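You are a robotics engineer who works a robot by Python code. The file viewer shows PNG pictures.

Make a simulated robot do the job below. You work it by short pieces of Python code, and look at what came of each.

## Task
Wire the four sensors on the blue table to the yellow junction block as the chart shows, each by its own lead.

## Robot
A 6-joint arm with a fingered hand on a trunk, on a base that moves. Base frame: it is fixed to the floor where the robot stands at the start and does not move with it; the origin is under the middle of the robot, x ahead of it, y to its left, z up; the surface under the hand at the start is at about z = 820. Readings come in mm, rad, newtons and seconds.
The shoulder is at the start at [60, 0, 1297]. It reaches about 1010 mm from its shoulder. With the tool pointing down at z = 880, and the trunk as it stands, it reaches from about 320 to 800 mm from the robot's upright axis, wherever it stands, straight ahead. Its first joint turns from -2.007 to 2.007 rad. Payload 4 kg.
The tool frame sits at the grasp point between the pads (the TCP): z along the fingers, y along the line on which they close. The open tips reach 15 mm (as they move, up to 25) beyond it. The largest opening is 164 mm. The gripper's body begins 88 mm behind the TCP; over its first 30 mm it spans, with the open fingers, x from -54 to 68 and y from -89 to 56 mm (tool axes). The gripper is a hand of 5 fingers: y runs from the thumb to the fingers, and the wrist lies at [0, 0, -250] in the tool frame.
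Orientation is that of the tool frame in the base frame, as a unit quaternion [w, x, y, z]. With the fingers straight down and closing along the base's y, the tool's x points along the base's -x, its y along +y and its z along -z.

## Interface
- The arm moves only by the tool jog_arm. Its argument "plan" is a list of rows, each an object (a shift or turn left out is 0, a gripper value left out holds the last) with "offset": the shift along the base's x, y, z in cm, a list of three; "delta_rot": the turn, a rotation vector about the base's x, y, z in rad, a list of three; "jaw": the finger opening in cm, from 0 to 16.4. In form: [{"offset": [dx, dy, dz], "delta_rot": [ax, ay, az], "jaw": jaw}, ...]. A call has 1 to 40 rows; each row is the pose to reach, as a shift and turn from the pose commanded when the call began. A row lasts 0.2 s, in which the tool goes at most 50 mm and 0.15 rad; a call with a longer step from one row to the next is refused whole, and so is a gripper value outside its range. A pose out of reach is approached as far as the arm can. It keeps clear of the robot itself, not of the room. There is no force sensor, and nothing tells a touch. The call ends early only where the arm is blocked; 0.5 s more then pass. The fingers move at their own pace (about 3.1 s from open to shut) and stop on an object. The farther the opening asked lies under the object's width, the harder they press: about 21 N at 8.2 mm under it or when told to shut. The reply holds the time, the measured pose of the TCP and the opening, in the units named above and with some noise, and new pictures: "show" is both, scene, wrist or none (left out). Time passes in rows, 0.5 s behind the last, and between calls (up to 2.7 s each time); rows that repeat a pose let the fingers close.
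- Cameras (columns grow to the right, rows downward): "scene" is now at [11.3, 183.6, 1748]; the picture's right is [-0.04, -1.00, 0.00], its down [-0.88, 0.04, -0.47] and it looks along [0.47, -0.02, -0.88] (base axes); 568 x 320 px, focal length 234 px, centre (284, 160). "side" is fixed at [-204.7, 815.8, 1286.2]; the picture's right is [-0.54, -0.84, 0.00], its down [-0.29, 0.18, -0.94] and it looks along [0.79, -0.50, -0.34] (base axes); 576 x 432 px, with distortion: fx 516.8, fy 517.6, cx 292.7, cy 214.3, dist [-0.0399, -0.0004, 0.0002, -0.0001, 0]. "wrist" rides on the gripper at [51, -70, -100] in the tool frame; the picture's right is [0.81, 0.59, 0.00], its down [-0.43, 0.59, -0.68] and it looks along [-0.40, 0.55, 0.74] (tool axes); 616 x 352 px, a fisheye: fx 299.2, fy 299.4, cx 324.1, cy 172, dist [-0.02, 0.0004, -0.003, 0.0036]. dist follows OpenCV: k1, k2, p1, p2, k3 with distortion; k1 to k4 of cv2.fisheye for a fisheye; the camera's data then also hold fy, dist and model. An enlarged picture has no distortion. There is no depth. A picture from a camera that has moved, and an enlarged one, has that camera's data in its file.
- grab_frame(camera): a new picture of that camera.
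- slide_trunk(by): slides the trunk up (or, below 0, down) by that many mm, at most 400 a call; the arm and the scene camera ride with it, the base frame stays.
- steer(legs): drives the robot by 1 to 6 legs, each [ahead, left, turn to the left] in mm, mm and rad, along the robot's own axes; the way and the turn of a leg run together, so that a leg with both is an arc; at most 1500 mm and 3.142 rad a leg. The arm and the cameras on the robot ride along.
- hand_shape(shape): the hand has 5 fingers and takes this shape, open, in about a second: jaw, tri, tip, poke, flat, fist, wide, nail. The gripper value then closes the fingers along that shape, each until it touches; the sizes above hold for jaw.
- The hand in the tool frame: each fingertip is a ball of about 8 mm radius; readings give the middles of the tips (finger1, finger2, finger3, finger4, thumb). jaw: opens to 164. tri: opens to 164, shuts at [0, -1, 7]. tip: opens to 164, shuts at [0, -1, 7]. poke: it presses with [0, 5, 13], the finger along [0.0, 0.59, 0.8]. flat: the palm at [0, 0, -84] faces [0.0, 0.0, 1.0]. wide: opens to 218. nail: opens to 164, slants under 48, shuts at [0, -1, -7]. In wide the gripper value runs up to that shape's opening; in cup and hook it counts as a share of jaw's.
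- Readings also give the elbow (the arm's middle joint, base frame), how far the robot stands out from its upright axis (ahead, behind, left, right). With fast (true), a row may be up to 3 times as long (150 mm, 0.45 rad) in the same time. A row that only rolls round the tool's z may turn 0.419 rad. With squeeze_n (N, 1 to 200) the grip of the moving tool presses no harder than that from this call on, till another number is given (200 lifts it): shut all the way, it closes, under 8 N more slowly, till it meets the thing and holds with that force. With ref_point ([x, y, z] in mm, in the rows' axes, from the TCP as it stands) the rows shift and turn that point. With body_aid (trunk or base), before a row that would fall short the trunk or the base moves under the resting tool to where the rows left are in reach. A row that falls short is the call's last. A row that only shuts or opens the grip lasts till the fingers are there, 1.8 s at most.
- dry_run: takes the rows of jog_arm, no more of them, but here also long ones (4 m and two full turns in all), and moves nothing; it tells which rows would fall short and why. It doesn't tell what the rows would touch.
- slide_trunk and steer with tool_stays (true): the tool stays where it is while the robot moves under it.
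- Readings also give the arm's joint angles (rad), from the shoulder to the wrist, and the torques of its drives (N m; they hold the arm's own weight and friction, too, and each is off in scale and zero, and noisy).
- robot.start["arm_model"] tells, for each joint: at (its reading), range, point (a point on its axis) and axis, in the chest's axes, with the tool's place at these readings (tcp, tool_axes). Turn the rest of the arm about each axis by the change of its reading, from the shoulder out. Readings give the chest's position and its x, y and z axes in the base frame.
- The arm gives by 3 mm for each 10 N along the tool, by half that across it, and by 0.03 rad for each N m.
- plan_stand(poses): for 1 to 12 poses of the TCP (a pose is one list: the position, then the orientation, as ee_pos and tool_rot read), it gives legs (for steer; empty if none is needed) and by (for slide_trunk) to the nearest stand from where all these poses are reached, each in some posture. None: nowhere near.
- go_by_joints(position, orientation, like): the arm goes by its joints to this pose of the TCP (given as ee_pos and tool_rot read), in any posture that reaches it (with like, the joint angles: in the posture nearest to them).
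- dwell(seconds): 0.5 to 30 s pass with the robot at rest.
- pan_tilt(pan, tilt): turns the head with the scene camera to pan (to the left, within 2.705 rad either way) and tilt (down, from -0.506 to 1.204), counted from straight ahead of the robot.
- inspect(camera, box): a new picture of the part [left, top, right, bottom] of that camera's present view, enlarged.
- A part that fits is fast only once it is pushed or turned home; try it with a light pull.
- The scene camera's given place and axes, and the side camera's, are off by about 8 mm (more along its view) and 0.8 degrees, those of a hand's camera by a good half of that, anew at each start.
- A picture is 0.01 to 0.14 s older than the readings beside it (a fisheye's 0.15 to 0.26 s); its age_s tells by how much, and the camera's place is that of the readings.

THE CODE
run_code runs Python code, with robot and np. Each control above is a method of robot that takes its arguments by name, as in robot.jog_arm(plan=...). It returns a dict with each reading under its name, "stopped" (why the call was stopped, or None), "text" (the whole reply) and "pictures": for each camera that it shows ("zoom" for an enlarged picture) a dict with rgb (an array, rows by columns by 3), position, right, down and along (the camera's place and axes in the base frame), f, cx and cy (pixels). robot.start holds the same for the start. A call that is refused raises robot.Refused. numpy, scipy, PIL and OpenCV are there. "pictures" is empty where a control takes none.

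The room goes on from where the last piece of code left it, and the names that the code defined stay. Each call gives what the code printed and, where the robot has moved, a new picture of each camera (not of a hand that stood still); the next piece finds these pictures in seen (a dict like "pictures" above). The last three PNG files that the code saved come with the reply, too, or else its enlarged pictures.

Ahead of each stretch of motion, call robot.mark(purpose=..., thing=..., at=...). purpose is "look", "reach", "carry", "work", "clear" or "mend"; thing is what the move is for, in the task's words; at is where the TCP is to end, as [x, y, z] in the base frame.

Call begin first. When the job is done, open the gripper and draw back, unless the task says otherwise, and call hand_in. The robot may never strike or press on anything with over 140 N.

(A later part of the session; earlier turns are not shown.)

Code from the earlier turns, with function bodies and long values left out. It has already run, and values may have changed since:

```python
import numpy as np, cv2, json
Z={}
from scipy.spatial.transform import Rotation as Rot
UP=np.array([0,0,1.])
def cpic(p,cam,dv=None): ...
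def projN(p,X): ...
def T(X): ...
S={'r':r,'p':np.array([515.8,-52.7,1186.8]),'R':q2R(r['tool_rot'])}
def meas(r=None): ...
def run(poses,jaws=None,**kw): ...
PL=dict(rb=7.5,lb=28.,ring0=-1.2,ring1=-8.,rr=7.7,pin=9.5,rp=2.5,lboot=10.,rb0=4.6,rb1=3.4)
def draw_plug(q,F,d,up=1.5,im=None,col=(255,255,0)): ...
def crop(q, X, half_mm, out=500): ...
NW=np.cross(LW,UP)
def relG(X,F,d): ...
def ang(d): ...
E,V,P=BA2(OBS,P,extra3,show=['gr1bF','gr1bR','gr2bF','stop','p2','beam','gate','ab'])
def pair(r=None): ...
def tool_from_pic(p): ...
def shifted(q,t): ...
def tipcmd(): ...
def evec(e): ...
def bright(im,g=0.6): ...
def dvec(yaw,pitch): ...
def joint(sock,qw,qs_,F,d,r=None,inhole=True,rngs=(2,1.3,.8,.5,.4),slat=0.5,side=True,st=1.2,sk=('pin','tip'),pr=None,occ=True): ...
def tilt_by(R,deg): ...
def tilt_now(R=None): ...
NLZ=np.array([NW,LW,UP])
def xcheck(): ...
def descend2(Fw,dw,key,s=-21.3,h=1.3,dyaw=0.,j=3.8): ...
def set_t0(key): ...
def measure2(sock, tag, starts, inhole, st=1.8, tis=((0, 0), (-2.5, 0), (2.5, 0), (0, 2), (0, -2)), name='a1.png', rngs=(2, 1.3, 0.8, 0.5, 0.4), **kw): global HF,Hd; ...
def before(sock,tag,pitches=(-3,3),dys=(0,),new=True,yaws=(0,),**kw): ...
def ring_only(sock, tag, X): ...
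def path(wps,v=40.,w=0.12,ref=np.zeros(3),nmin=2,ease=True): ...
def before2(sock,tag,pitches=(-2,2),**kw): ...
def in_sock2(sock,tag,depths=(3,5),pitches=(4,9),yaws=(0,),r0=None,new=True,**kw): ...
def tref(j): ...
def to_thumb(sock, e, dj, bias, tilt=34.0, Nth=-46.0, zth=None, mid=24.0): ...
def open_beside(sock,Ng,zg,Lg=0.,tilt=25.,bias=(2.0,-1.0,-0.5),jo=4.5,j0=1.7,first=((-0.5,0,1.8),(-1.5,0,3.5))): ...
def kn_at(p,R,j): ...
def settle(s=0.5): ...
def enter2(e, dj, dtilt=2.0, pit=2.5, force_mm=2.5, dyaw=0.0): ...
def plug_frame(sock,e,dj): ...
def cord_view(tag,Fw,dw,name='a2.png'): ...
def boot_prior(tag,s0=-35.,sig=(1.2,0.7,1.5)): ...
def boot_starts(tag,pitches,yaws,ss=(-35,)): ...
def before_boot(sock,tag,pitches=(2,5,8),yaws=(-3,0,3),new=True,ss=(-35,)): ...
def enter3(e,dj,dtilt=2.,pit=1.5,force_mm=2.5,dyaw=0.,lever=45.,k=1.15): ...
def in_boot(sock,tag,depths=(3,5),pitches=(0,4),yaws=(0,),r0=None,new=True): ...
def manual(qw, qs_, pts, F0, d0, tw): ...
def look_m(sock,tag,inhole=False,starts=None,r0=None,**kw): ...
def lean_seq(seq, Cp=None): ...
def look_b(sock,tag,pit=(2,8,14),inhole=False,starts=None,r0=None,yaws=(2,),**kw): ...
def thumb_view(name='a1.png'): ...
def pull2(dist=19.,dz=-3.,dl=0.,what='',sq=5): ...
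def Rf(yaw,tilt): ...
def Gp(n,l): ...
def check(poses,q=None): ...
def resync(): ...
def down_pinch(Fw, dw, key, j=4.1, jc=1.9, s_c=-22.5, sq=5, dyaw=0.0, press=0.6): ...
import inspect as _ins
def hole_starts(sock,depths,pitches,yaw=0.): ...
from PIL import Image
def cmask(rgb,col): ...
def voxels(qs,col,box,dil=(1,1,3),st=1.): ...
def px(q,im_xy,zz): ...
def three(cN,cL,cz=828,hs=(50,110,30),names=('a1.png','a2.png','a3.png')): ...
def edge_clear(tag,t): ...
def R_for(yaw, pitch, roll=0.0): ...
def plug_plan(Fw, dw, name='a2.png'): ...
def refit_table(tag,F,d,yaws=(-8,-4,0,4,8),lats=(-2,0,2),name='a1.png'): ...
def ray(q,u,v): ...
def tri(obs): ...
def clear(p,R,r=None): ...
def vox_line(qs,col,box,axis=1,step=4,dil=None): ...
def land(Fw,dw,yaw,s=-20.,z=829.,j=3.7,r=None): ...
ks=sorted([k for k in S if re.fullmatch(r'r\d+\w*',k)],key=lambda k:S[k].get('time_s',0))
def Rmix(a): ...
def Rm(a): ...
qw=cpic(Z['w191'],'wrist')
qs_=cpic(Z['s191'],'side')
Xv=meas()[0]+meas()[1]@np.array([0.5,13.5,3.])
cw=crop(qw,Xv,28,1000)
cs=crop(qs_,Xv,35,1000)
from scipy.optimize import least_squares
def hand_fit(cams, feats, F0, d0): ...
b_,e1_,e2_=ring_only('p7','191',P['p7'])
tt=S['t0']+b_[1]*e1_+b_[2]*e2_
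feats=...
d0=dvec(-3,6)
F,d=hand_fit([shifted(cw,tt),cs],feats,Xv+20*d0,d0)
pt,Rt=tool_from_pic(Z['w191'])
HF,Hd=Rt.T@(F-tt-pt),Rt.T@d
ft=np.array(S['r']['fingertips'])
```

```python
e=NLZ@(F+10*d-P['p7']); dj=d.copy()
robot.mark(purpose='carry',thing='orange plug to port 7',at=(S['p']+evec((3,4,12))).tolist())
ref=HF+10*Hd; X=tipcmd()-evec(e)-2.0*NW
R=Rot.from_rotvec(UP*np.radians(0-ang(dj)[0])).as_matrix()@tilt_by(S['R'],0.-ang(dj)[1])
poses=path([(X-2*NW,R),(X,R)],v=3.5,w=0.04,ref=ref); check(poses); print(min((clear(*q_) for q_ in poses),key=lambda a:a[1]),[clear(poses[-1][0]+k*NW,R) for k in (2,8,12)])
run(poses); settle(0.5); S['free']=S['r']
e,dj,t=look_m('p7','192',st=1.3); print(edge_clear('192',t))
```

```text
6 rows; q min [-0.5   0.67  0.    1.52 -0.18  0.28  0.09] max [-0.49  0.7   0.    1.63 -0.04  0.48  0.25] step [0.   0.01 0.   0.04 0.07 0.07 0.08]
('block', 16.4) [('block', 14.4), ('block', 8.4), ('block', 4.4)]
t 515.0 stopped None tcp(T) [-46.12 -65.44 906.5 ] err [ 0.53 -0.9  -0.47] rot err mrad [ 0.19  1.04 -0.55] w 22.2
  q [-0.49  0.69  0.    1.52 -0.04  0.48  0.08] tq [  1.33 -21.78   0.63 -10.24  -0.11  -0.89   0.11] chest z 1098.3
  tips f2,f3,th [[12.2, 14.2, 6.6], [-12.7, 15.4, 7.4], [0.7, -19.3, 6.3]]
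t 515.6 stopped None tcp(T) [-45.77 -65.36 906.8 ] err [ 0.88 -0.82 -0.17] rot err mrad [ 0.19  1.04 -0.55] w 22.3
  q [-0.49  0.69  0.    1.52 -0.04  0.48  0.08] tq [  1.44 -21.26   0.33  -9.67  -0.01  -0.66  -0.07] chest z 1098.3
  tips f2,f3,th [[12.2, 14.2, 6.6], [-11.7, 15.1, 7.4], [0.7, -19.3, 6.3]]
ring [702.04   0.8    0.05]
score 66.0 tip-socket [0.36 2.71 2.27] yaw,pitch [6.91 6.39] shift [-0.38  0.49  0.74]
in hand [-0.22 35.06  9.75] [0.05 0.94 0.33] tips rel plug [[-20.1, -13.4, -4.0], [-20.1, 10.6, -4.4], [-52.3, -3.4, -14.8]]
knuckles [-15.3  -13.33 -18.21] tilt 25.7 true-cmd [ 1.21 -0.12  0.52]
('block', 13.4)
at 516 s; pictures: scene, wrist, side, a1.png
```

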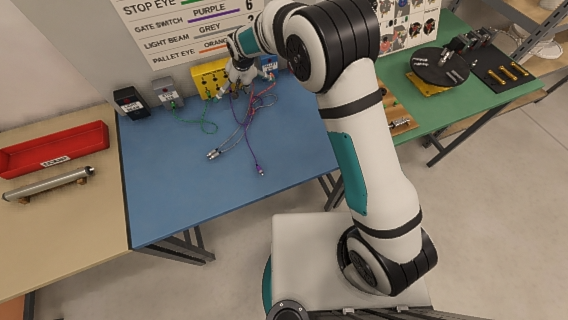

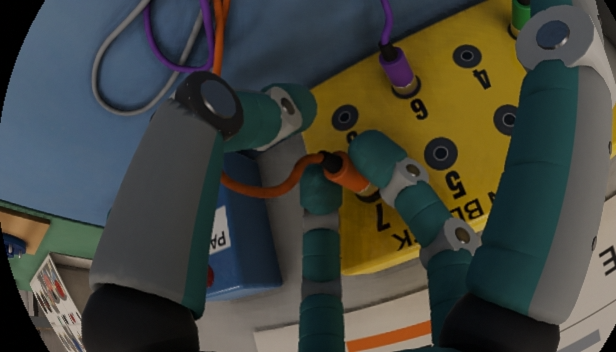

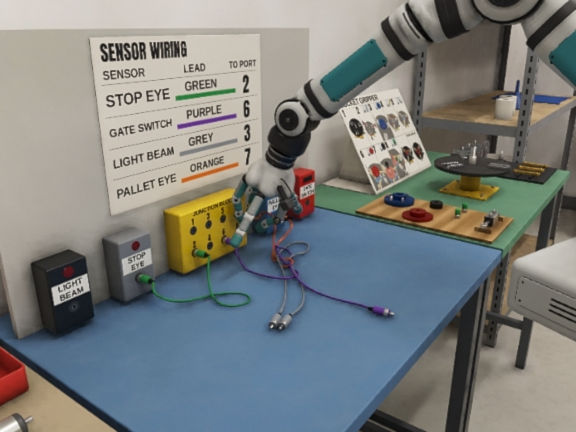

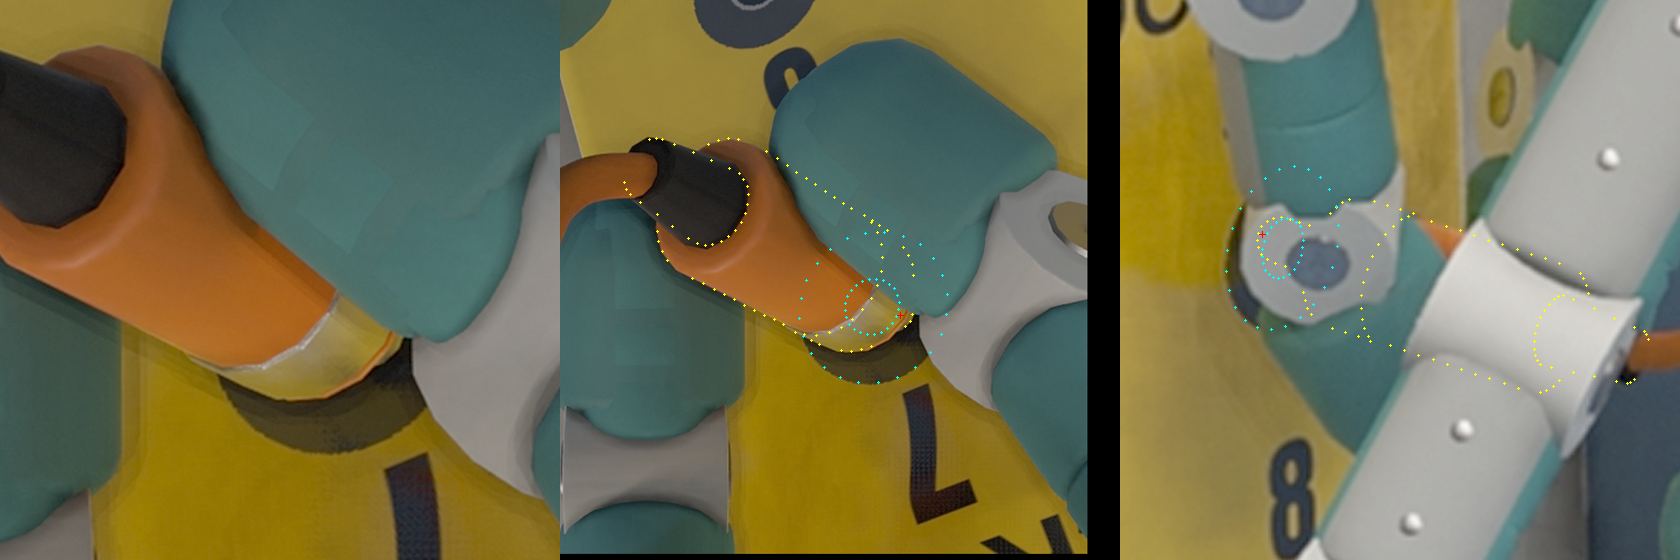

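```python
ref=HF+10*Hd; X0=tipcmd(); X=X0-evec(e)-1.8*NW
R=Rot.from_rotvec(UP*np.radians(0-ang(dj)[0])).as_matrix()@tilt_by(S['R'],0.5-ang(dj)[1])
poses=path([(X0-2.5*NW,S['R']),(X-0.8*NW,R),(X,R)],v=2.5,w=0.04,ref=ref); check(poses); print(min((clear(*q_) for q_ in poses),key=lambda a:a[1]),[clear(poses[-1][0]+k*NW,R) for k in (2,8,12)])
run(poses); settle(0.5); S['free']=S['r']
e,dj,t=look_m('p7','193',st=1.3); print(edge_clear('193',t))
```

```text
7 rows; q min [-0.51  0.69  0.    1.42 -0.09  0.47  0.09] max [-0.49  0.74  0.    1.53 -0.05  0.65  0.26] step [0.01 0.01 0.   0.04 0.02 0.06 0.06]
('block', 15.1) [('block', 13.1), ('block', 7.1), ('block', 3.2)]
t 517.5 stopped None tcp(T) [-48.49 -62.39 908.1 ] err [ 0.96 -0.72 -1.31] rot err mrad [-1.15  3.31  3.2 ] w 21.8
  q [-0.51  0.73  0.    1.42 -0.09  0.65  0.25] tq [  1.52 -21.84  -0.34  -9.97  -0.01  -0.58  -0.12] chest z 1098.3
  tips f2,f3,th [[12.2, 14.2, 6.6], [-11.7, 15.1, 7.4], [0.7, -19.3, 6.3]]
t 518.1 stopped None tcp(T) [-48.53 -62.49 908.  ] err [ 0.92 -0.82 -1.41] rot err mrad [-1.15  3.31  3.2 ] w 21.7
  q [-0.51  0.73  0.    1.42 -0.09  0.65  0.25] tq [  1.46 -21.96   0.1   -9.75  -0.04  -0.51   0.07] chest z 1098.3
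  tips f2,f3,th [[12.2, 14.2, 6.6], [-11.7, 15.1, 7.4], [0.7, -19.3, 6.3]]
ring [640.66   0.65   0.8 ]
score 96.3 tip-socket [-0.9  -1.37 -1.13] yaw,pitch [-1.45  0.3 ] shift [-0.35  0.19  1.42]
in hand [-0.95 35.61 10.21] [0.02 0.94 0.33] tips rel plug [[-21.1, -13.6, -3.6], [-20.5, 10.3, -4.3], [-53.0, -2.8, -14.6]]
knuckles [-13.2  -14.99 -22.21] tilt 19.9 true-cmd [ 1.46 -0.6  -0.26]
('block', 13.6)
at 518 s; pictures: scene, wrist, side, a1.png
```

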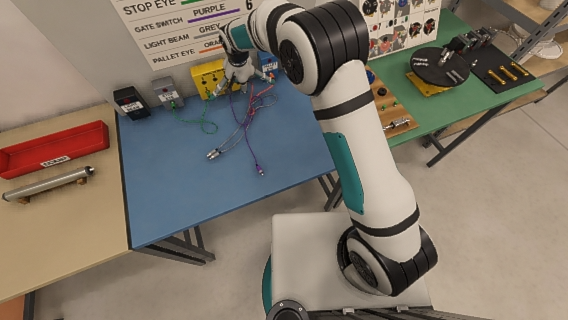

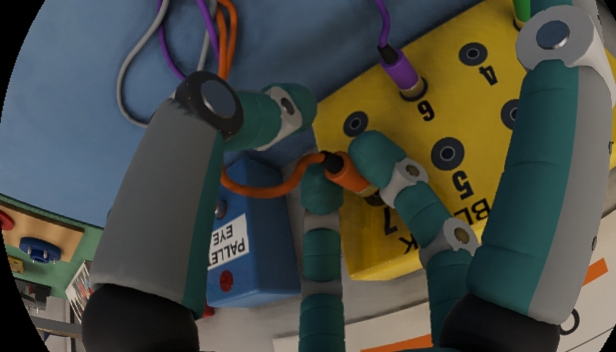

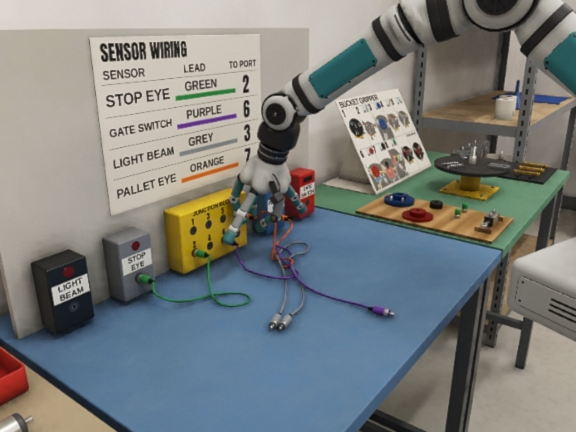

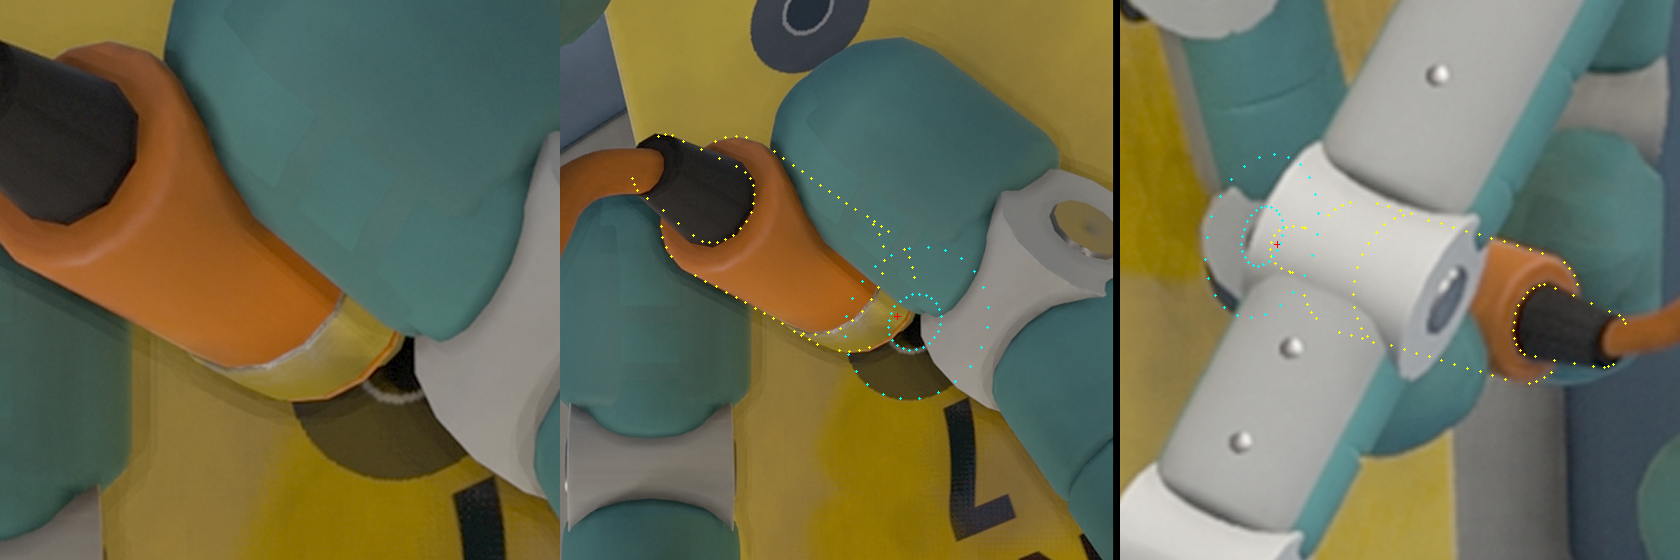

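```python
poses=lean_seq([(-0.1,0.9,0.8,0,0.6),(0.3,1.0,1.0,0,0.9),(1.4,1.0,1.0,0,0.9),(2.7,1.0,1.0,0,0.9),(4.0,1.0,1.0,0,0.9),(5.0,1.0,1.0,0,0.9)],Cp=HF-21*Hd)
robot.mark(purpose='work',thing='orange plug into port 7',at=poses[-1][0].tolist())
run(poses); settle(0.5)
e,dj,t=look_m('p7','194',False,None,r0=S['free'],st=1.3); print(edge_clear('194',t))
```

```text
6 rows; q min [-0.51  0.73  0.    1.39 -0.09  0.65  0.23] max [-0.51  0.75  0.    1.42 -0.08  0.66  0.24] step [0.   0.   0.   0.01 0.   0.   0.01]
knuckle change [np.float64(-0.4), np.float64(-0.2), np.float64(0.9), np.float64(2.2), np.float64(3.5), np.float64(4.5)]
t 519.5 stopped None tcp(T) [-44.91 -61.41 909.3 ] err [-0.43 -0.48 -1.11] rot err mrad [-2.34  3.95  1.98] w 22.3
  q [-0.5   0.74  0.    1.4  -0.08  0.66  0.23] tq [  1.06 -22.58  -0.14 -11.16  -0.1   -0.91  -0.08] chest z 1098.3
  tips f2,f3,th [[11.2, 14.9, 6.0], [-12.1, 14.4, 6.3], [0.7, -19.3, 6.3]]
t 520.0 stopped None tcp(T) [-43.9  -60.72 909.8 ] err [ 0.58  0.2  -0.61] rot err mrad [-2.34  3.95  1.98] w 22.3
  q [-0.5   0.74  0.    1.4  -0.08  0.66  0.23] tq [  1.27 -22.54  -0.2  -11.24  -0.28  -1.21   0.04] chest z 1098.3
  tips f2,f3,th [[11.2, 14.9, 6.0], [-12.5, 14.1, 6.5], [0.7, -19.3, 6.3]]
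ring [647.37  -0.85   0.5 ]
score 88.0 tip-socket [ 3.02 -1.08 -0.71] yaw,pitch [-1.35 -0.56] shift [-1.77 -0.56  0.98]
in hand [-2.18 35.85 11.17] [0.01 0.94 0.35] tips rel plug [[-21.3, -13.6, -2.3], [-22.1, 10.1, -3.2], [-53.4, -3.4, -14.4]]
knuckles [ -9.23 -11.09 -18.62] tilt 19.9 true-cmd [-0.12 -0.35  0.25]
force [2.92 0.12 0.36]
('block', 9.8)
at 520 s; pictures: scene, wrist, side, a1.png
```

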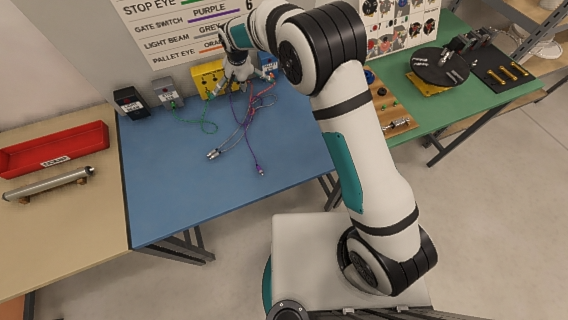

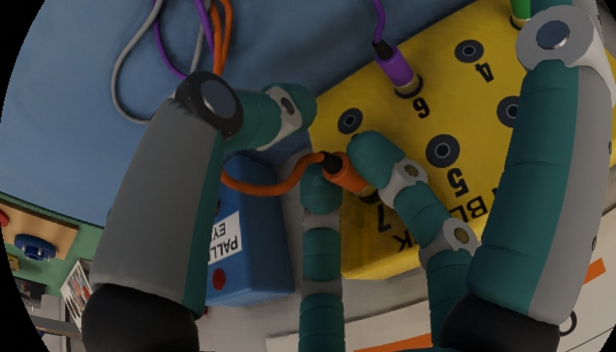

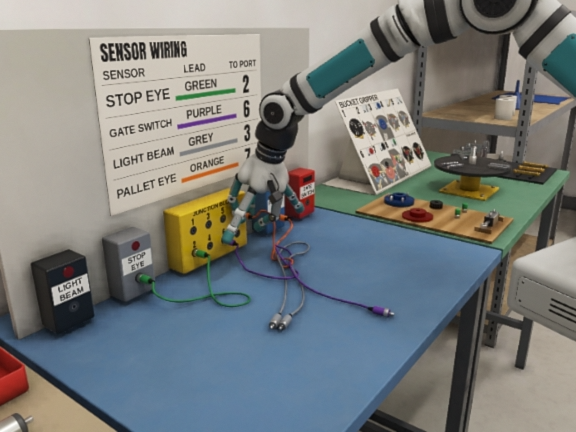

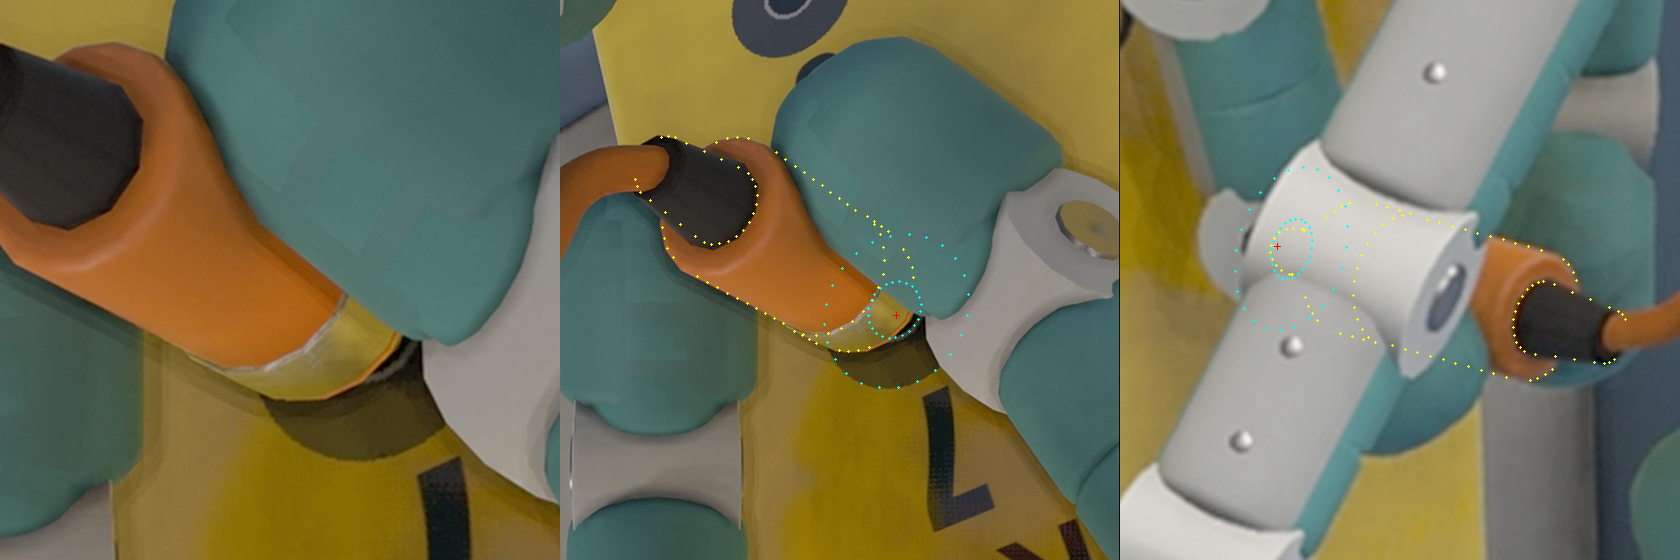

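```python
poses=lean_seq([(0.9,0.2,0.1,0,0),(1.8,0.4,0.2,0,0),(2.7,0.4,0.2,0,0),(3.5,0.4,0.2,0,0)],Cp=HF-21*Hd)
run(poses); settle(0.5)
e,dj,t=look_m('p7','195',True,hole_starts('p7',(2,4,6),(-4,0),-1),r0=S['free'],slat=0.4,st=1.3); print(edge_clear('195',t))
```

```text
4 rows; q min [-0.51  0.75  0.    1.38 -0.08  0.66  0.23] max [-0.51  0.76  0.    1.39 -0.08  0.66  0.23] step [0. 0. 0. 0. 0. 0. 0.]
knuckle change [np.float64(0.9), np.float64(1.8), np.float64(2.7), np.float64(3.5)]
t 521.3 stopped None tcp(T) [-42.1  -62.47 909.7 ] err [-1.12 -1.95 -0.91] rot err mrad [-4.68  8.03  3.03] w 21.3
  q [-0.5   0.75  0.    1.38 -0.08  0.67  0.22] tq [  2.2  -22.79   0.51 -12.78  -0.28  -1.98  -0.08] chest z 1099.3
  tips f2,f3,th [[11.9, 14.2, 7.4], [-11.2, 13.7, 6.1], [0.7, -19.3, 6.3]]
t 521.8 stopped None tcp(T) [-42.14 -62.57 909.7 ] err [-1.16 -2.05 -0.91] rot err mrad [-4.68  8.03  3.03] w 21.9
  q [-0.5   0.75  0.    1.38 -0.08  0.67  0.22] tq [  2.69 -23.79   0.11 -12.76  -0.25  -2.06  -0.02] chest z 1099.3
  tips f2,f3,th [[11.8, 14.7, 6.0], [-11.2, 13.7, 6.1], [0.7, -19.3, 6.3]]
ring [663.74   0.35   0.05]
score 96.8 tip-socket [ 3.8  -0.28 -0.02] yaw,pitch [-2.35 -0.44] shift [-0.54  0.71  0.83]
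score 56.3 tip-socket [ 3.03  0.61 -0.33] yaw,pitch [-0.99 -4.51] shift [-0.01  0.47  0.58]
score 55.2 tip-socket [-0.19  0.34 -0.56] yaw,pitch [-3.61 -6.77] shift [1.1  0.03 0.11]
in hand [-1.43 33.6   9.12] [-0.01  0.94  0.34] tips rel plug [[-19.0, -13.0, -3.4], [-19.6, 10.0, -4.0], [-50.7, -1.7, -15.4]]
knuckles [ -5.68  -7.65 -15.25] tilt 19.9 true-cmd [-0.07 -0.65 -0.41]
force [ 6.44 -0.67  0.83]
('block', 6.3)
at 522 s; pictures: scene, wrist, side, a1.png
```

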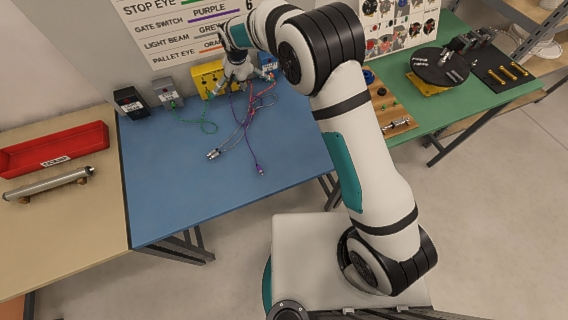

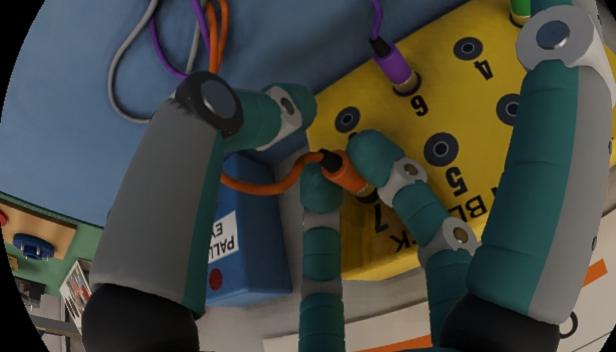

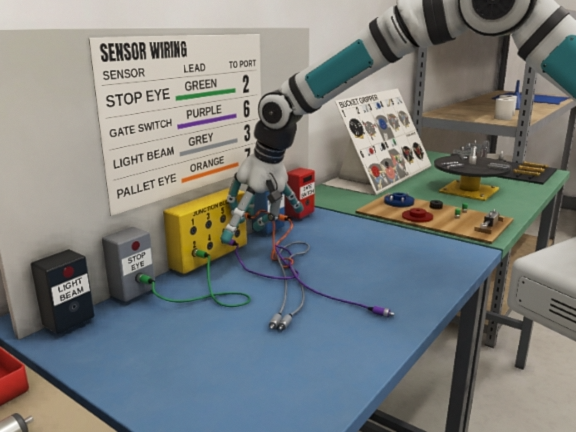

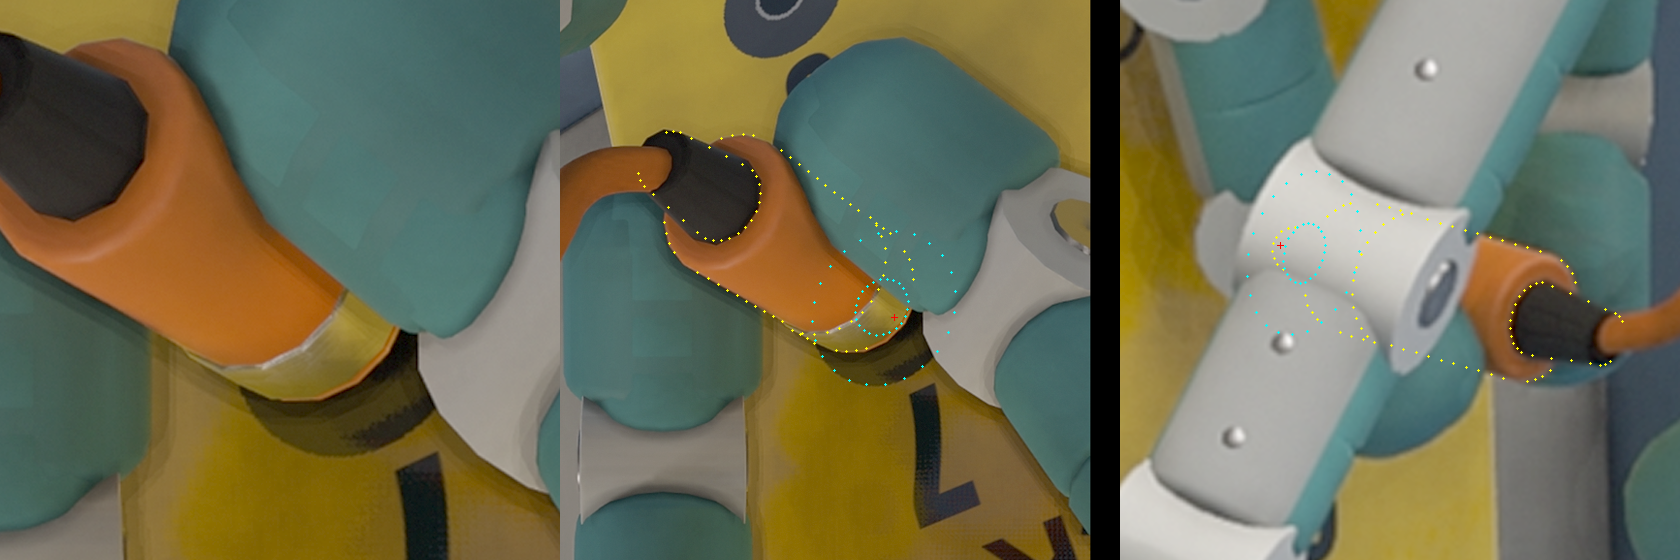

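```python
for k in ks:
    r=S[k]
    if r['time_s']<=215:
        ft=r['fingertips']; p,R=meas(r); print(k,r['time_s'],'w',r['width'],ft[1],ft[4],'pair',T(p+R@pair(r)).round(0),'th',T(p+R@np.array(ft[4])).round(0),'tilt',round(tilt_now(R)),'tq5',r['joint torques'][5])
```

```text
. 203. 854.] tilt 19 tq5 -2.17
r21 61.0 w 22.6 [11.0, 16.6, 6.8] [-0.2, -19.7, 6.7] pair [-27. 201. 871.] th [-63. 199. 864.] tilt 12 tq5 -0.87
r22 62.1 w 21.5 [11.4, 13.5, 5.9] [0.5, -19.8, 7.4] pair [-27. 203. 871.] th [-59. 202. 862.] tilt 12 tq5 -2.18
r23 64.0 w 21.3 [11.5, 15.5, 6.4] [0.6, -17.5, 6.9] pair [-27. 201. 870.] th [-57. 200. 858.] tilt 23 tq5 -1.19
r24 68.4 w 22.3 [11.3, 13.2, 4.9] [0.1, -20.9, 7.0] pair [-26. 202. 872.] th [-56. 201. 857.] tilt 23 tq5 -1.34
r25 70.0 w 22.7 [11.0, 15.7, 6.3] [-0.1, -20.3, 6.8] pair [-17. 201. 872.] th [-50. 200. 856.] tilt 26 tq5 -2.1
r26 71.3 w 22.5 [9.7, 17.2, 5.9] [-0.1, -20.3, 6.8] pair [-19. 200. 880.] th [-49. 199. 860.] tilt 32 tq5 -1.73
r27 72.9 w 22.7 [10.5, 16.3, 7.3] [-0.1, -18.9, 5.8] pair [-15. 200. 880.] th [-45. 199. 862.] tilt 34 tq5 -2.14
r28 73.6 w 22.9 [10.5, 16.3, 7.3] [-0.1, -20.2, 6.5] pair [-12. 202. 882.] th [-42. 201. 862.] tilt 34 tq5 -2.74
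r29 78.3 w 23.9 [13.1, 18.2, 7.0] [-0.1, -20.2, 6.5] pair [-28. 200. 866.] th [-61. 199. 848.] tilt 28 tq5 -0.31
r30 79.6 w 23.3 [11.3, 13.3, 5.5] [-0.1, -20.2, 6.5] pair [-30. 201. 864.] th [-57. 201. 848.] tilt 28 tq5 -2.26
r31 85.6 w 20.4 [12.5, 16.6, 7.7] [-0.3, -18.1, 6.9] pair [-22. 200. 863.] th [-52. 199. 847.] tilt 31 tq5 0.07
r32 93.3 w 36.6 [14.7, 20.8, 6.0] [0.7, -25.8, 6.9] pair [-362.  221.  878.] th [-328.  189.  877.] tilt 0 tq5 -0.06
r33 94.9 w 36.6 [14.7, 20.8, 6.0] [0.7, -25.8, 6.9] pair [-357.  219.  831.] th [-323.  187.  830.] tilt 0 tq5 -0.15
r34 97.4 w 12.4 [9.9, 8.2, 4.8] [-0.2, -6.4, 3.2] pair [-348.  213.  829.] th [-338.  204.  831.] tilt 0 tq5 -0.07
r35 98.8 w 12.7 [10.1, 10.4, 6.2] [0.3, -9.2, 4.1] pair [-351.  215.  869.] th [-336.  202.  870.] tilt 0 tq5 -0.05
r36 104.5 w 12.3 [8.1, 11.1, 7.1] [0.1, -14.0, 6.4] pair [-68.  64. 868.] th [-92.  63. 864.] tilt 9 tq5 -0.34
r37 109.2 w 42.5 [16.3, 22.9, 6.1] [-0.5, -28.2, 6.1] pair [-338.  262.  870.] th [-307.  220.  871.] tilt 0 tq5 0.04
r38 110.7 w 42.5 [16.3, 22.9, 6.1] [-0.5, -28.2, 6.1] pair [-336.  261.  829.] th [-305.  221.  829.] tilt 0 tq5 -0.13
r39 114.0 w 21.3 [12.2, 15.7, 7.3] [-0.2, -18.9, 7.0] pair [-331.  255.  868.] th [-310.  228.  867.] tilt 0 tq5 -0.1
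r40 120.2 w 22.1 [12.2, 14.3, 6.8] [-0.2, -18.9, 7.0] pair [-50.  62. 866.] th [-84.  60. 862.] tilt 6 tq5 -0.26
r41 121.4 w 22.0 [10.4, 14.6, 7.6] [-0.2, -18.9, 7.0] pair [-34.  63. 865.] th [-67.  61. 860.] tilt 9 tq5 -0.3
r42 122.1 w 21.4 [11.3, 15.3, 5.9] [-0.2, -18.9, 7.0] pair [-34.  62. 865.] th [-67.  61. 860.] tilt 9 tq5 -0.68
r43 122.1 w 21.4 [11.3, 15.3, 5.9] [-0.2, -18.9, 7.0] pair [-34.  62. 865.] th [-67.  61. 860.] tilt 9 tq5 -0.68
r44 123.6 w 21.8 [11.0, 13.9, 6.2] [-0.2, -18.9, 7.0] pair [-29.  62. 870.] th [-60.  61. 859.] tilt 19 tq5 -1.65
r45 125.4 w 21.6 [12.1, 16.2, 7.0] [-0.1, -19.6, 7.2] pair [-19.  63. 871.] th [-52.  61. 859.] tilt 21 tq5 -2.13
r46 127.3 w 43.5 [11.5, 24.9, 4.6] [0.1, -27.6, 7.7] pair [-24.  62. 870.] th [-72.  61. 847.] tilt 23 tq5 -0.13
r47 128.5 w 50.6 [19.1, 27.2, 6.1] [0.7, -32.5, 6.8] pair [-23.  61. 865.] th [-77.  60. 841.] tilt 23 tq5 -0.62
r48 131.8 w 24.9 [13.7, 6.1, 2.0] [-0.2, -10.2, 1.1] pair [-32.  60. 862.] th [-47.  58. 856.] tilt 23 tq5 -3.06
r49 133.3 w 20.6 [13.0, 4.3, 3.2] [-0.2, -12.3, 3.3] pair [-23.  65. 863.] th [-37.  63. 856.] tilt 23 tq5 -2.9
r50 134.8 w 17.8 [12.3, 16.4, 7.9] [0.6, -16.5, 7.5] pair [-22.  62. 862.] th [-52.  62. 850.] tilt 23 tq5 -0.7
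r51 135.9 w 17.9 [11.0, 17.3, 8.5] [0.6, -16.5, 7.5] pair [-26.  63. 861.] th [-56.  63. 849.] tilt 23 tq5 0.19
r52 141.7 w 40.1 [16.9, 22.5, 7.2] [-0.5, -28.4, 6.5] pair [-366.   34.  869.] th [-357.  -15.  869.] tilt 0 tq5 -0.08
r52b 141.7 w 40.1 [16.9, 22.5, 7.2] [-0.5, -28.4, 6.5] pair [-366.   34.  869.] th [-357.  -15.  869.] tilt 0 tq5 -0.08
r53 143.0 w 40.1 [16.9, 22.5, 7.2] [-0.5, -28.4, 6.5] pair [-366.   34.  828.] th [-356.  -16.  828.] tilt 0 tq5 -0.18
r54 146.1 w 23.4 [11.9, 15.3, 6.1] [0.5, -19.1, 5.9] pair [-365.   32.  868.] th [-359.   -2.  869.] tilt 0 tq5 0.06
r55 147.6 w 40.4 [17.1, 23.0, 6.2] [-0.3, -28.1, 6.1] pair [-369.   45.  829.] th [-356.   -4.  829.] tilt 0 tq5 -0.01
r56 149.1 w 23.2 [11.4, 9.2, 2.2] [-0.6, -6.0, -1.7] pair [-365.   30.  833.] th [-361.   17.  837.] tilt 0 tq5 -0.1
r57 149.1 w 23.2 [11.4, 9.2, 2.2] [-0.6, -6.0, -1.7] pair [-365.   30.  833.] th [-361.   17.  837.] tilt 0 tq5 -0.1
r58 150.2 w 22.5 [12.9, 17.2, 7.1] [-0.5, -19.7, 7.6] pair [-366.   40.  829.] th [-357.    4.  829.] tilt 0 tq5 -0.12
r59 151.9 w 22.4 [12.1, 14.9, 7.2] [-0.1, -19.0, 7.5] pair [-366.   38.  868.] th [-357.    4.  868.] tilt 0 tq5 -0.09
r60 156.6 w 21.6 [12.6, 16.0, 7.1] [-0.1, -19.0, 7.5] pair [-49. -22. 862.] th [-83. -23. 858.] tilt 8 tq5 -0.25
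r61 157.8 w 21.5 [12.1, 15.0, 6.8] [-0.1, -19.0, 7.5] pair [-37. -21. 864.] th [-70. -23. 858.] tilt 9 tq5 -0.41
r62 159.8 w 21.9 [10.8, 14.5, 5.7] [-0.1, -19.0, 7.5] pair [-31. -21. 868.] th [-62. -22. 855.] tilt 19 tq5 -1.32
r63 161.9 w 18.7 [10.8, 9.0, 4.7] [-0.1, -19.0, 7.5] pair [-24. -21. 870.] th [-49. -21. 856.] tilt 23 tq5 -3.27
r64 163.4 w 17.7 [7.8, 10.1, 4.9] [0.8, -24.9, 8.9] pair [-20. -19. 879.] th [-50. -20. 858.] tilt 28 tq5 -3.34
r65 164.9 w 17.0 [9.0, 12.2, 7.2] [-0.1, -19.1, 7.4] pair [-18. -21. 884.] th [-44. -22. 866.] tilt 34 tq5 -4.21
r66 171.9 w 31.6 [14.3, 19.1, 6.5] [-0.4, -21.0, 5.5] pair [-27. -21. 865.] th [-63. -22. 850.] tilt 25 tq5 -0.41
r67 176.1 w 22.3 [12.6, 6.9, 2.6] [0.0, -13.0, 2.3] pair [-26. -21. 862.] th [-45. -21. 854.] tilt 25 tq5 -2.89
r68 177.2 w 22.3 [11.9, 7.1, 3.3] [0.0, -13.0, 2.3] pair [-25. -21. 867.] th [-44. -21. 859.] tilt 24 tq5 -3.78
r69 178.9 w 17.1 [11.7, 14.8, 8.6] [0.1, -17.6, 5.4] pair [-34. -20. 865.] th [-64. -21. 853.] tilt 25 tq5 -1.21
r70 183.4 w 37.5 [16.4, 21.9, 6.8] [0.1, -26.8, 6.9] pair [-222. -288.  868.] th [-252. -250.  869.] tilt 0 tq5 -0.09
r71 184.8 w 37.5 [16.4, 21.9, 6.8] [-0.5, -26.3, 5.2] pair [-222. -289.  830.] th [-250. -249.  832.] tilt 0 tq5 0.0
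r72 186.9 w 23.3 [8.9, 11.0, 3.9] [-0.2, -14.0, 3.2] pair [-230. -281.  832.] th [-244. -260.  832.] tilt 0 tq5 -0.03
r73 188.4 w 44.6 [16.4, 23.0, 6.9] [-0.4, -32.9, 6.8] pair [-222. -290.  833.] th [-255. -244.  833.] tilt 0 tq5 -0.04
r74 188.4 w 44.6 [16.4, 23.0, 6.9] [-0.4, -32.9, 6.8] pair [-222. -290.  833.] th [-255. -244.  833.] tilt 0 tq5 -0.04
r75 190.0 w 41.1 [16.4, 23.0, 6.9] [0.5, -27.6, 5.6] pair [-232. -275.  830.] th [-256. -231.  831.] tilt 0 tq5 -0.63
r76 192.6 w 23.1 [13.1, 14.1, 5.9] [-0.5, -16.8, 4.5] pair [-237. -268.  831.] th [-252. -241.  835.] tilt -2 tq5 0.0
r77 195.0 w 21.7 [11.5, 16.1, 7.4] [-0.3, -19.3, 7.8] pair [-201. -298.  866.] th [-222. -271.  868.] tilt -2 tq5 -0.13
r78 198.7 w 22.5 [10.7, 15.3, 5.8] [-0.3, -19.3, 7.8] pair [ -47. -200.  861.] th [ -82. -198.  855.] tilt 8 tq5 -0.3
r79 199.2 w 22.8 [12.1, 14.9, 6.9] [-0.3, -19.3, 7.8] pair [ -48. -199.  862.] th [ -82. -198.  856.] tilt 8 tq5 -0.29
r80 200.3 w 22.3 [11.9, 16.0, 6.9] [-0.3, -19.3, 7.8] pair [ -34. -201.  859.] th [ -69. -200.  853.] tilt 8 tq5 -0.37
r81 201.2 w 22.3 [10.7, 15.9, 7.4] [-0.3, -19.3, 7.8] pair [ -35. -200.  860.] th [ -69. -200.  854.] tilt 9 tq5 -0.31
r82 203.5 w 21.2 [10.5, 13.3, 6.5] [-0.1, -20.9, 6.5] pair [ -29. -199.  867.] th [ -63. -199.  859.] tilt 13 tq5 -1.72
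r83 206.2 w 19.4 [6.8, 10.2, 4.3] [0.2, -15.0, 4.6] pair [ -28. -200.  877.] th [ -49. -199.  863.] tilt 34 tq5 -1.36
r84 208.3 w 44.3 [17.8, 23.9, 6.9] [0.4, -29.7, 6.6] pair [ -28. -202.  862.] th [ -77. -201.  839.] tilt 25 tq5 -0.66
r85 211.1 w 22.0 [10.6, 14.1, 7.4] [0.6, -19.1, 5.7] pair [ -30. -202.  855.] th [ -62. -200.  843.] tilt 22 tq5 -0.61
r86 211.1 w 22.0 [10.6, 14.1, 7.4] [0.6, -19.1, 5.7] pair [ -30. -202.  855.] th [ -62. -200.  843.] tilt 22 tq5 -0.61
r87 213.2 w 39.8 [15.9, 20.4, 5.7] [0.7, -27.5, 5.7] pair [ -35. -201.  830.] th [ -84. -195.  831.] tilt 0 tq5 -2.42
r88 214.5 w 26.5 [13.8, 15.9, 5.8] [0.4, -18.6, 5.4] pair [ -40. -200.  830.] th [ -73. -197.  830.] tilt 1 tq5 0.04
at 522 s; pictures: none, as the robot has not moved
```

```python
poses=lean_seq([(0.8,0.2,0.0,0,0),(1.8,0.4,0.0,0.3,0),(2.7,0.5,0.0,0.6,0),(3.5,0.6,0.0,0.8,0)],Cp=HF-19*Hd)
run(poses,[1.8,None,None,None],squeeze_n=14); settle(0.5)
print(S['r']['fingertips'])
e,dj,t=look_m('p7','196',True,hole_starts('p7',(3,5,7),(-8,-4,0),-2),r0=S['free'],slat=0.4,st=1.3); print(edge_clear('196',t))
```

```text
4 rows; q min [-0.51  0.76  0.    1.38 -0.08  0.65  0.23] max [-0.51  0.76  0.    1.38 -0.08  0.66  0.24] step [0.   0.   0.   0.   0.   0.01 0.  ]
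knuckle change [np.float64(0.8), np.float64(1.5), np.float64(2.2), np.float64(2.8)]
t 523.1 stopped None tcp(T) [-36.95 -61.01 910.9 ] err [ 0.49 -1.09  0.51] rot err mrad [-5.39  5.51  2.03] w 21.0
  q [-0.51  0.75  0.    1.38 -0.09  0.66  0.23] tq [  1.55 -22.16  -0.15  -9.91  -0.09  -0.65  -0.04] chest z 1097.5
  tips f2,f3,th [[11.9, 10.3, 4.4], [-12.2, 8.7, 4.4], [-0.1, -10.5, 2.0]]
t 523.6 stopped None tcp(T) [-37.2  -61.13 910.8 ] err [ 0.23 -1.21  0.41] rot err mrad [-5.39  5.51  2.03] w 18.4
  q [-0.51  0.75  0.    1.38 -0.09  0.66  0.23] tq [  2.07 -21.59   0.02 -10.31  -0.08  -0.78  -0.02] chest z 1097.4
  tips f2,f3,th [[11.9, 10.3, 4.4], [-12.6, 8.1, 5.3], [-0.6, -10.5, 3.7]]
[[89.1, -29.2, 5.1], [11.9, 10.3, 4.4], [-12.6, 8.1, 5.3], [-89.5, -29.1, 5.3], [-0.6, -10.5, 3.7]]
ring [716.93   0.35   0.35]
score 91.8 tip-socket [ 4.11 -0.47 -0.19] yaw,pitch [-3.91 -1.72] shift [-1.5   0.91  1.45]
score 61.3 tip-socket [ 2.49 -0.58 -1.18] yaw,pitch [-5.88 -7.37] shift [-1.25  0.81  1.4 ]
score 60.4 tip-socket [1.81 4.66 4.41] yaw,pitch [-0.59 -1.95] shift [-0.53  0.49  1.07]
in hand [-2.96 30.42  9.42] [-0.04  0.93  0.37] tips rel plug [[-21.1, -14.1, -2.8], [-21.9, 10.4, -4.6], [-40.1, -0.9, -10.0]]
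knuckles [ -4.69  -8.03 -16.61] tilt 20.7 true-cmd [-0.32  0.31  0.81]
force [ 1.6  -0.45 -0.56]
('block', 5.6)
at 524 s; pictures: scene, wrist, side, a1.png
```

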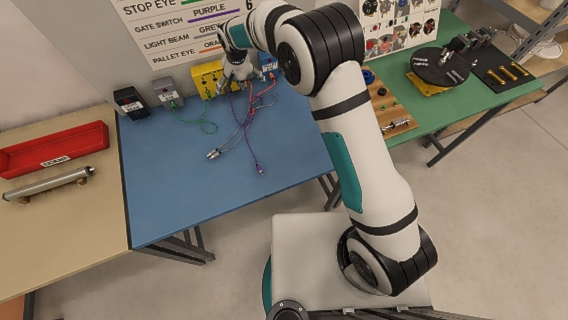

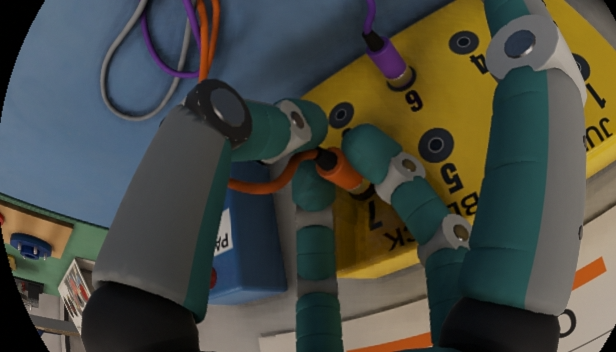

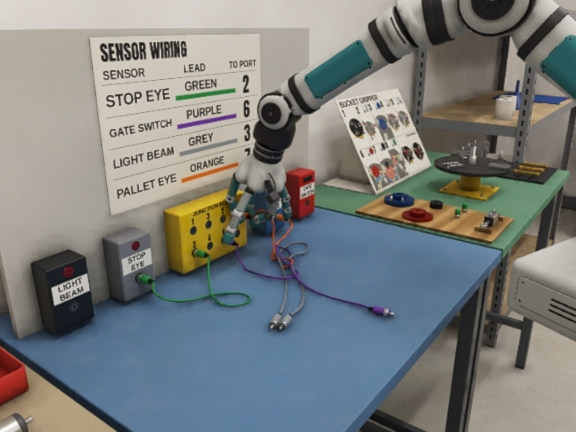

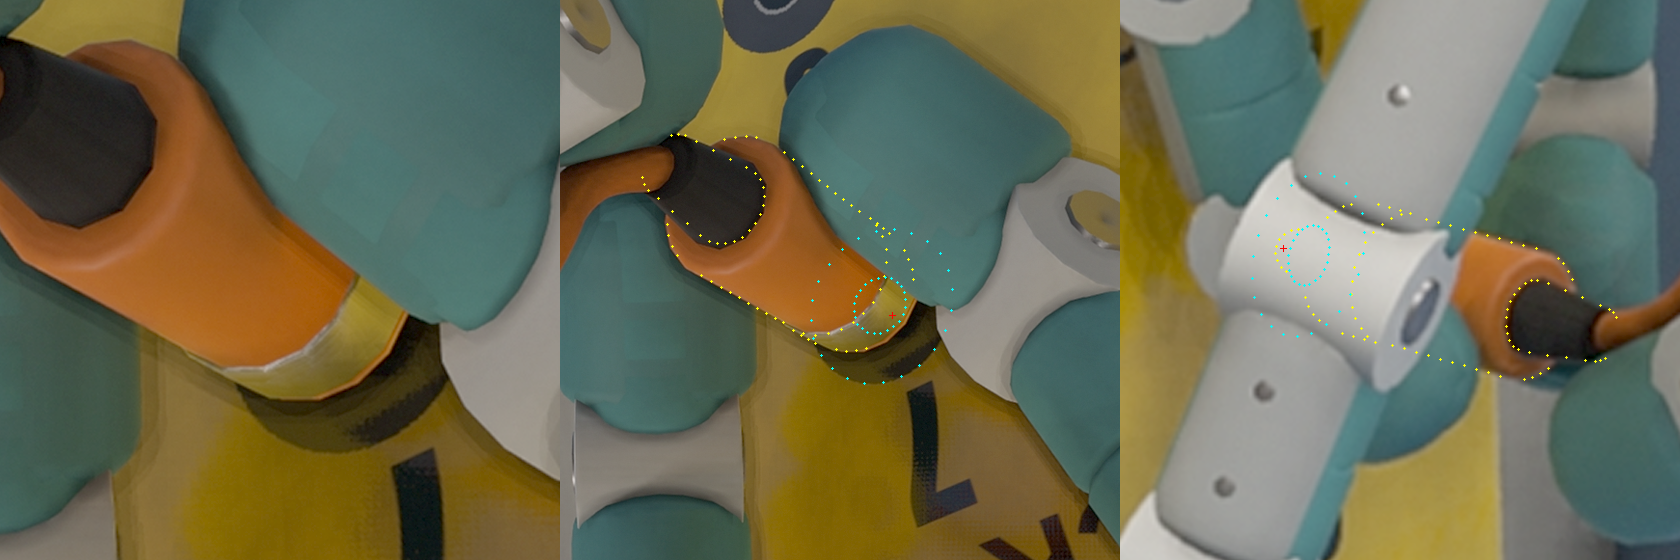

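```python
poses=lean_seq([(0.8,-0.7,-0.2,0,0),(1.8,-1.3,-0.4,0.2,0),(2.9,-1.6,-0.4,0.5,0),(4.0,-1.7,-0.3,0.9,0),(5.0,-1.7,-0.2,1.3,0)],Cp=HF-21*Hd)
run(poses); settle(0.5)
print(S['r']['fingertips'])
e,dj,t=look_m('p7','197',True,hole_starts('p7',(4,6,8),(-6,-2),-1),r0=S['free'],slat=0.4,st=1.3); print(edge_clear('197',t))
```

```text
5 rows; q min [-0.5   0.76  0.    1.37 -0.09  0.62  0.23] max [-0.5   0.76  0.    1.38 -0.08  0.65  0.24] step [0.   0.   0.   0.   0.   0.01 0.  ]
knuckle change [np.float64(0.8), np.float64(1.6), np.float64(2.5), np.float64(3.2), np.float64(3.9)]
t 525.1 stopped None tcp(T) [-32.31 -61.49 909.5 ] err [ 0.07  0.13 -0.45] rot err mrad [-2.58  6.87  0.24] w 17.1
  q [-0.5   0.76  0.    1.38 -0.09  0.63  0.23] tq [  2.09 -23.81  -0.4  -11.32  -0.32  -1.38   0.  ] chest z 1097.4
  tips f2,f3,th [[10.7, 14.1, 6.9], [-11.2, 15.0, 8.4], [-0.1, -16.8, 7.5]]
t 525.6 stopped None tcp(T) [-32.26 -61.62 909.  ] err [ 0.13  0.   -0.95] rot err mrad [-4.25  5.16  2.66] w 18.5
  q [-0.5   0.76  0.    1.38 -0.08  0.63  0.23] tq [  2.39 -24.95   0.43 -11.65  -0.2   -1.42  -0.05] chest z 1097.4
  tips f2,f3,th [[11.1, 13.8, 5.8], [-11.5, 14.9, 6.3], [-0.1, -16.8, 7.5]]
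[[110.5, -35.8, -9.6], [11.1, 13.8, 5.8], [-11.5, 14.9, 6.3], [-112.2, -35.2, -10.4], [-0.1, -16.8, 7.5]]
ring [631.97  -0.4    0.5 ]
score 110.6 tip-socket [ 3.68 -0.63 -0.37] yaw,pitch [-2.02 -8.16] shift [-0.33 -0.43  0.41]
score 65.5 tip-socket [ 9.07 -2.   -1.95] yaw,pitch [-0.55 -4.95] shift [-0.87 -0.22  0.63]
score 54.0 tip-socket [ 7.48 -1.05  0.07] yaw,pitch [ 1.24 -0.76] shift [-1.59  0.07  0.92]
in hand [-1.43 24.89  4.97] [-0.01  0.87  0.5 ] tips rel plug [[-9.3, -12.5, -6.1], [-7.9, 10.1, -6.2], [-34.9, -1.3, -23.0]]
knuckles [ 1.54  0.55 -5.88] tilt 22.0 true-cmd [ 1.07 -0.24 -0.71]
force [ 2.75 -0.77  2.56]
('block', -1.2)
at 526 s; pictures: scene, wrist, side, a1.png
```

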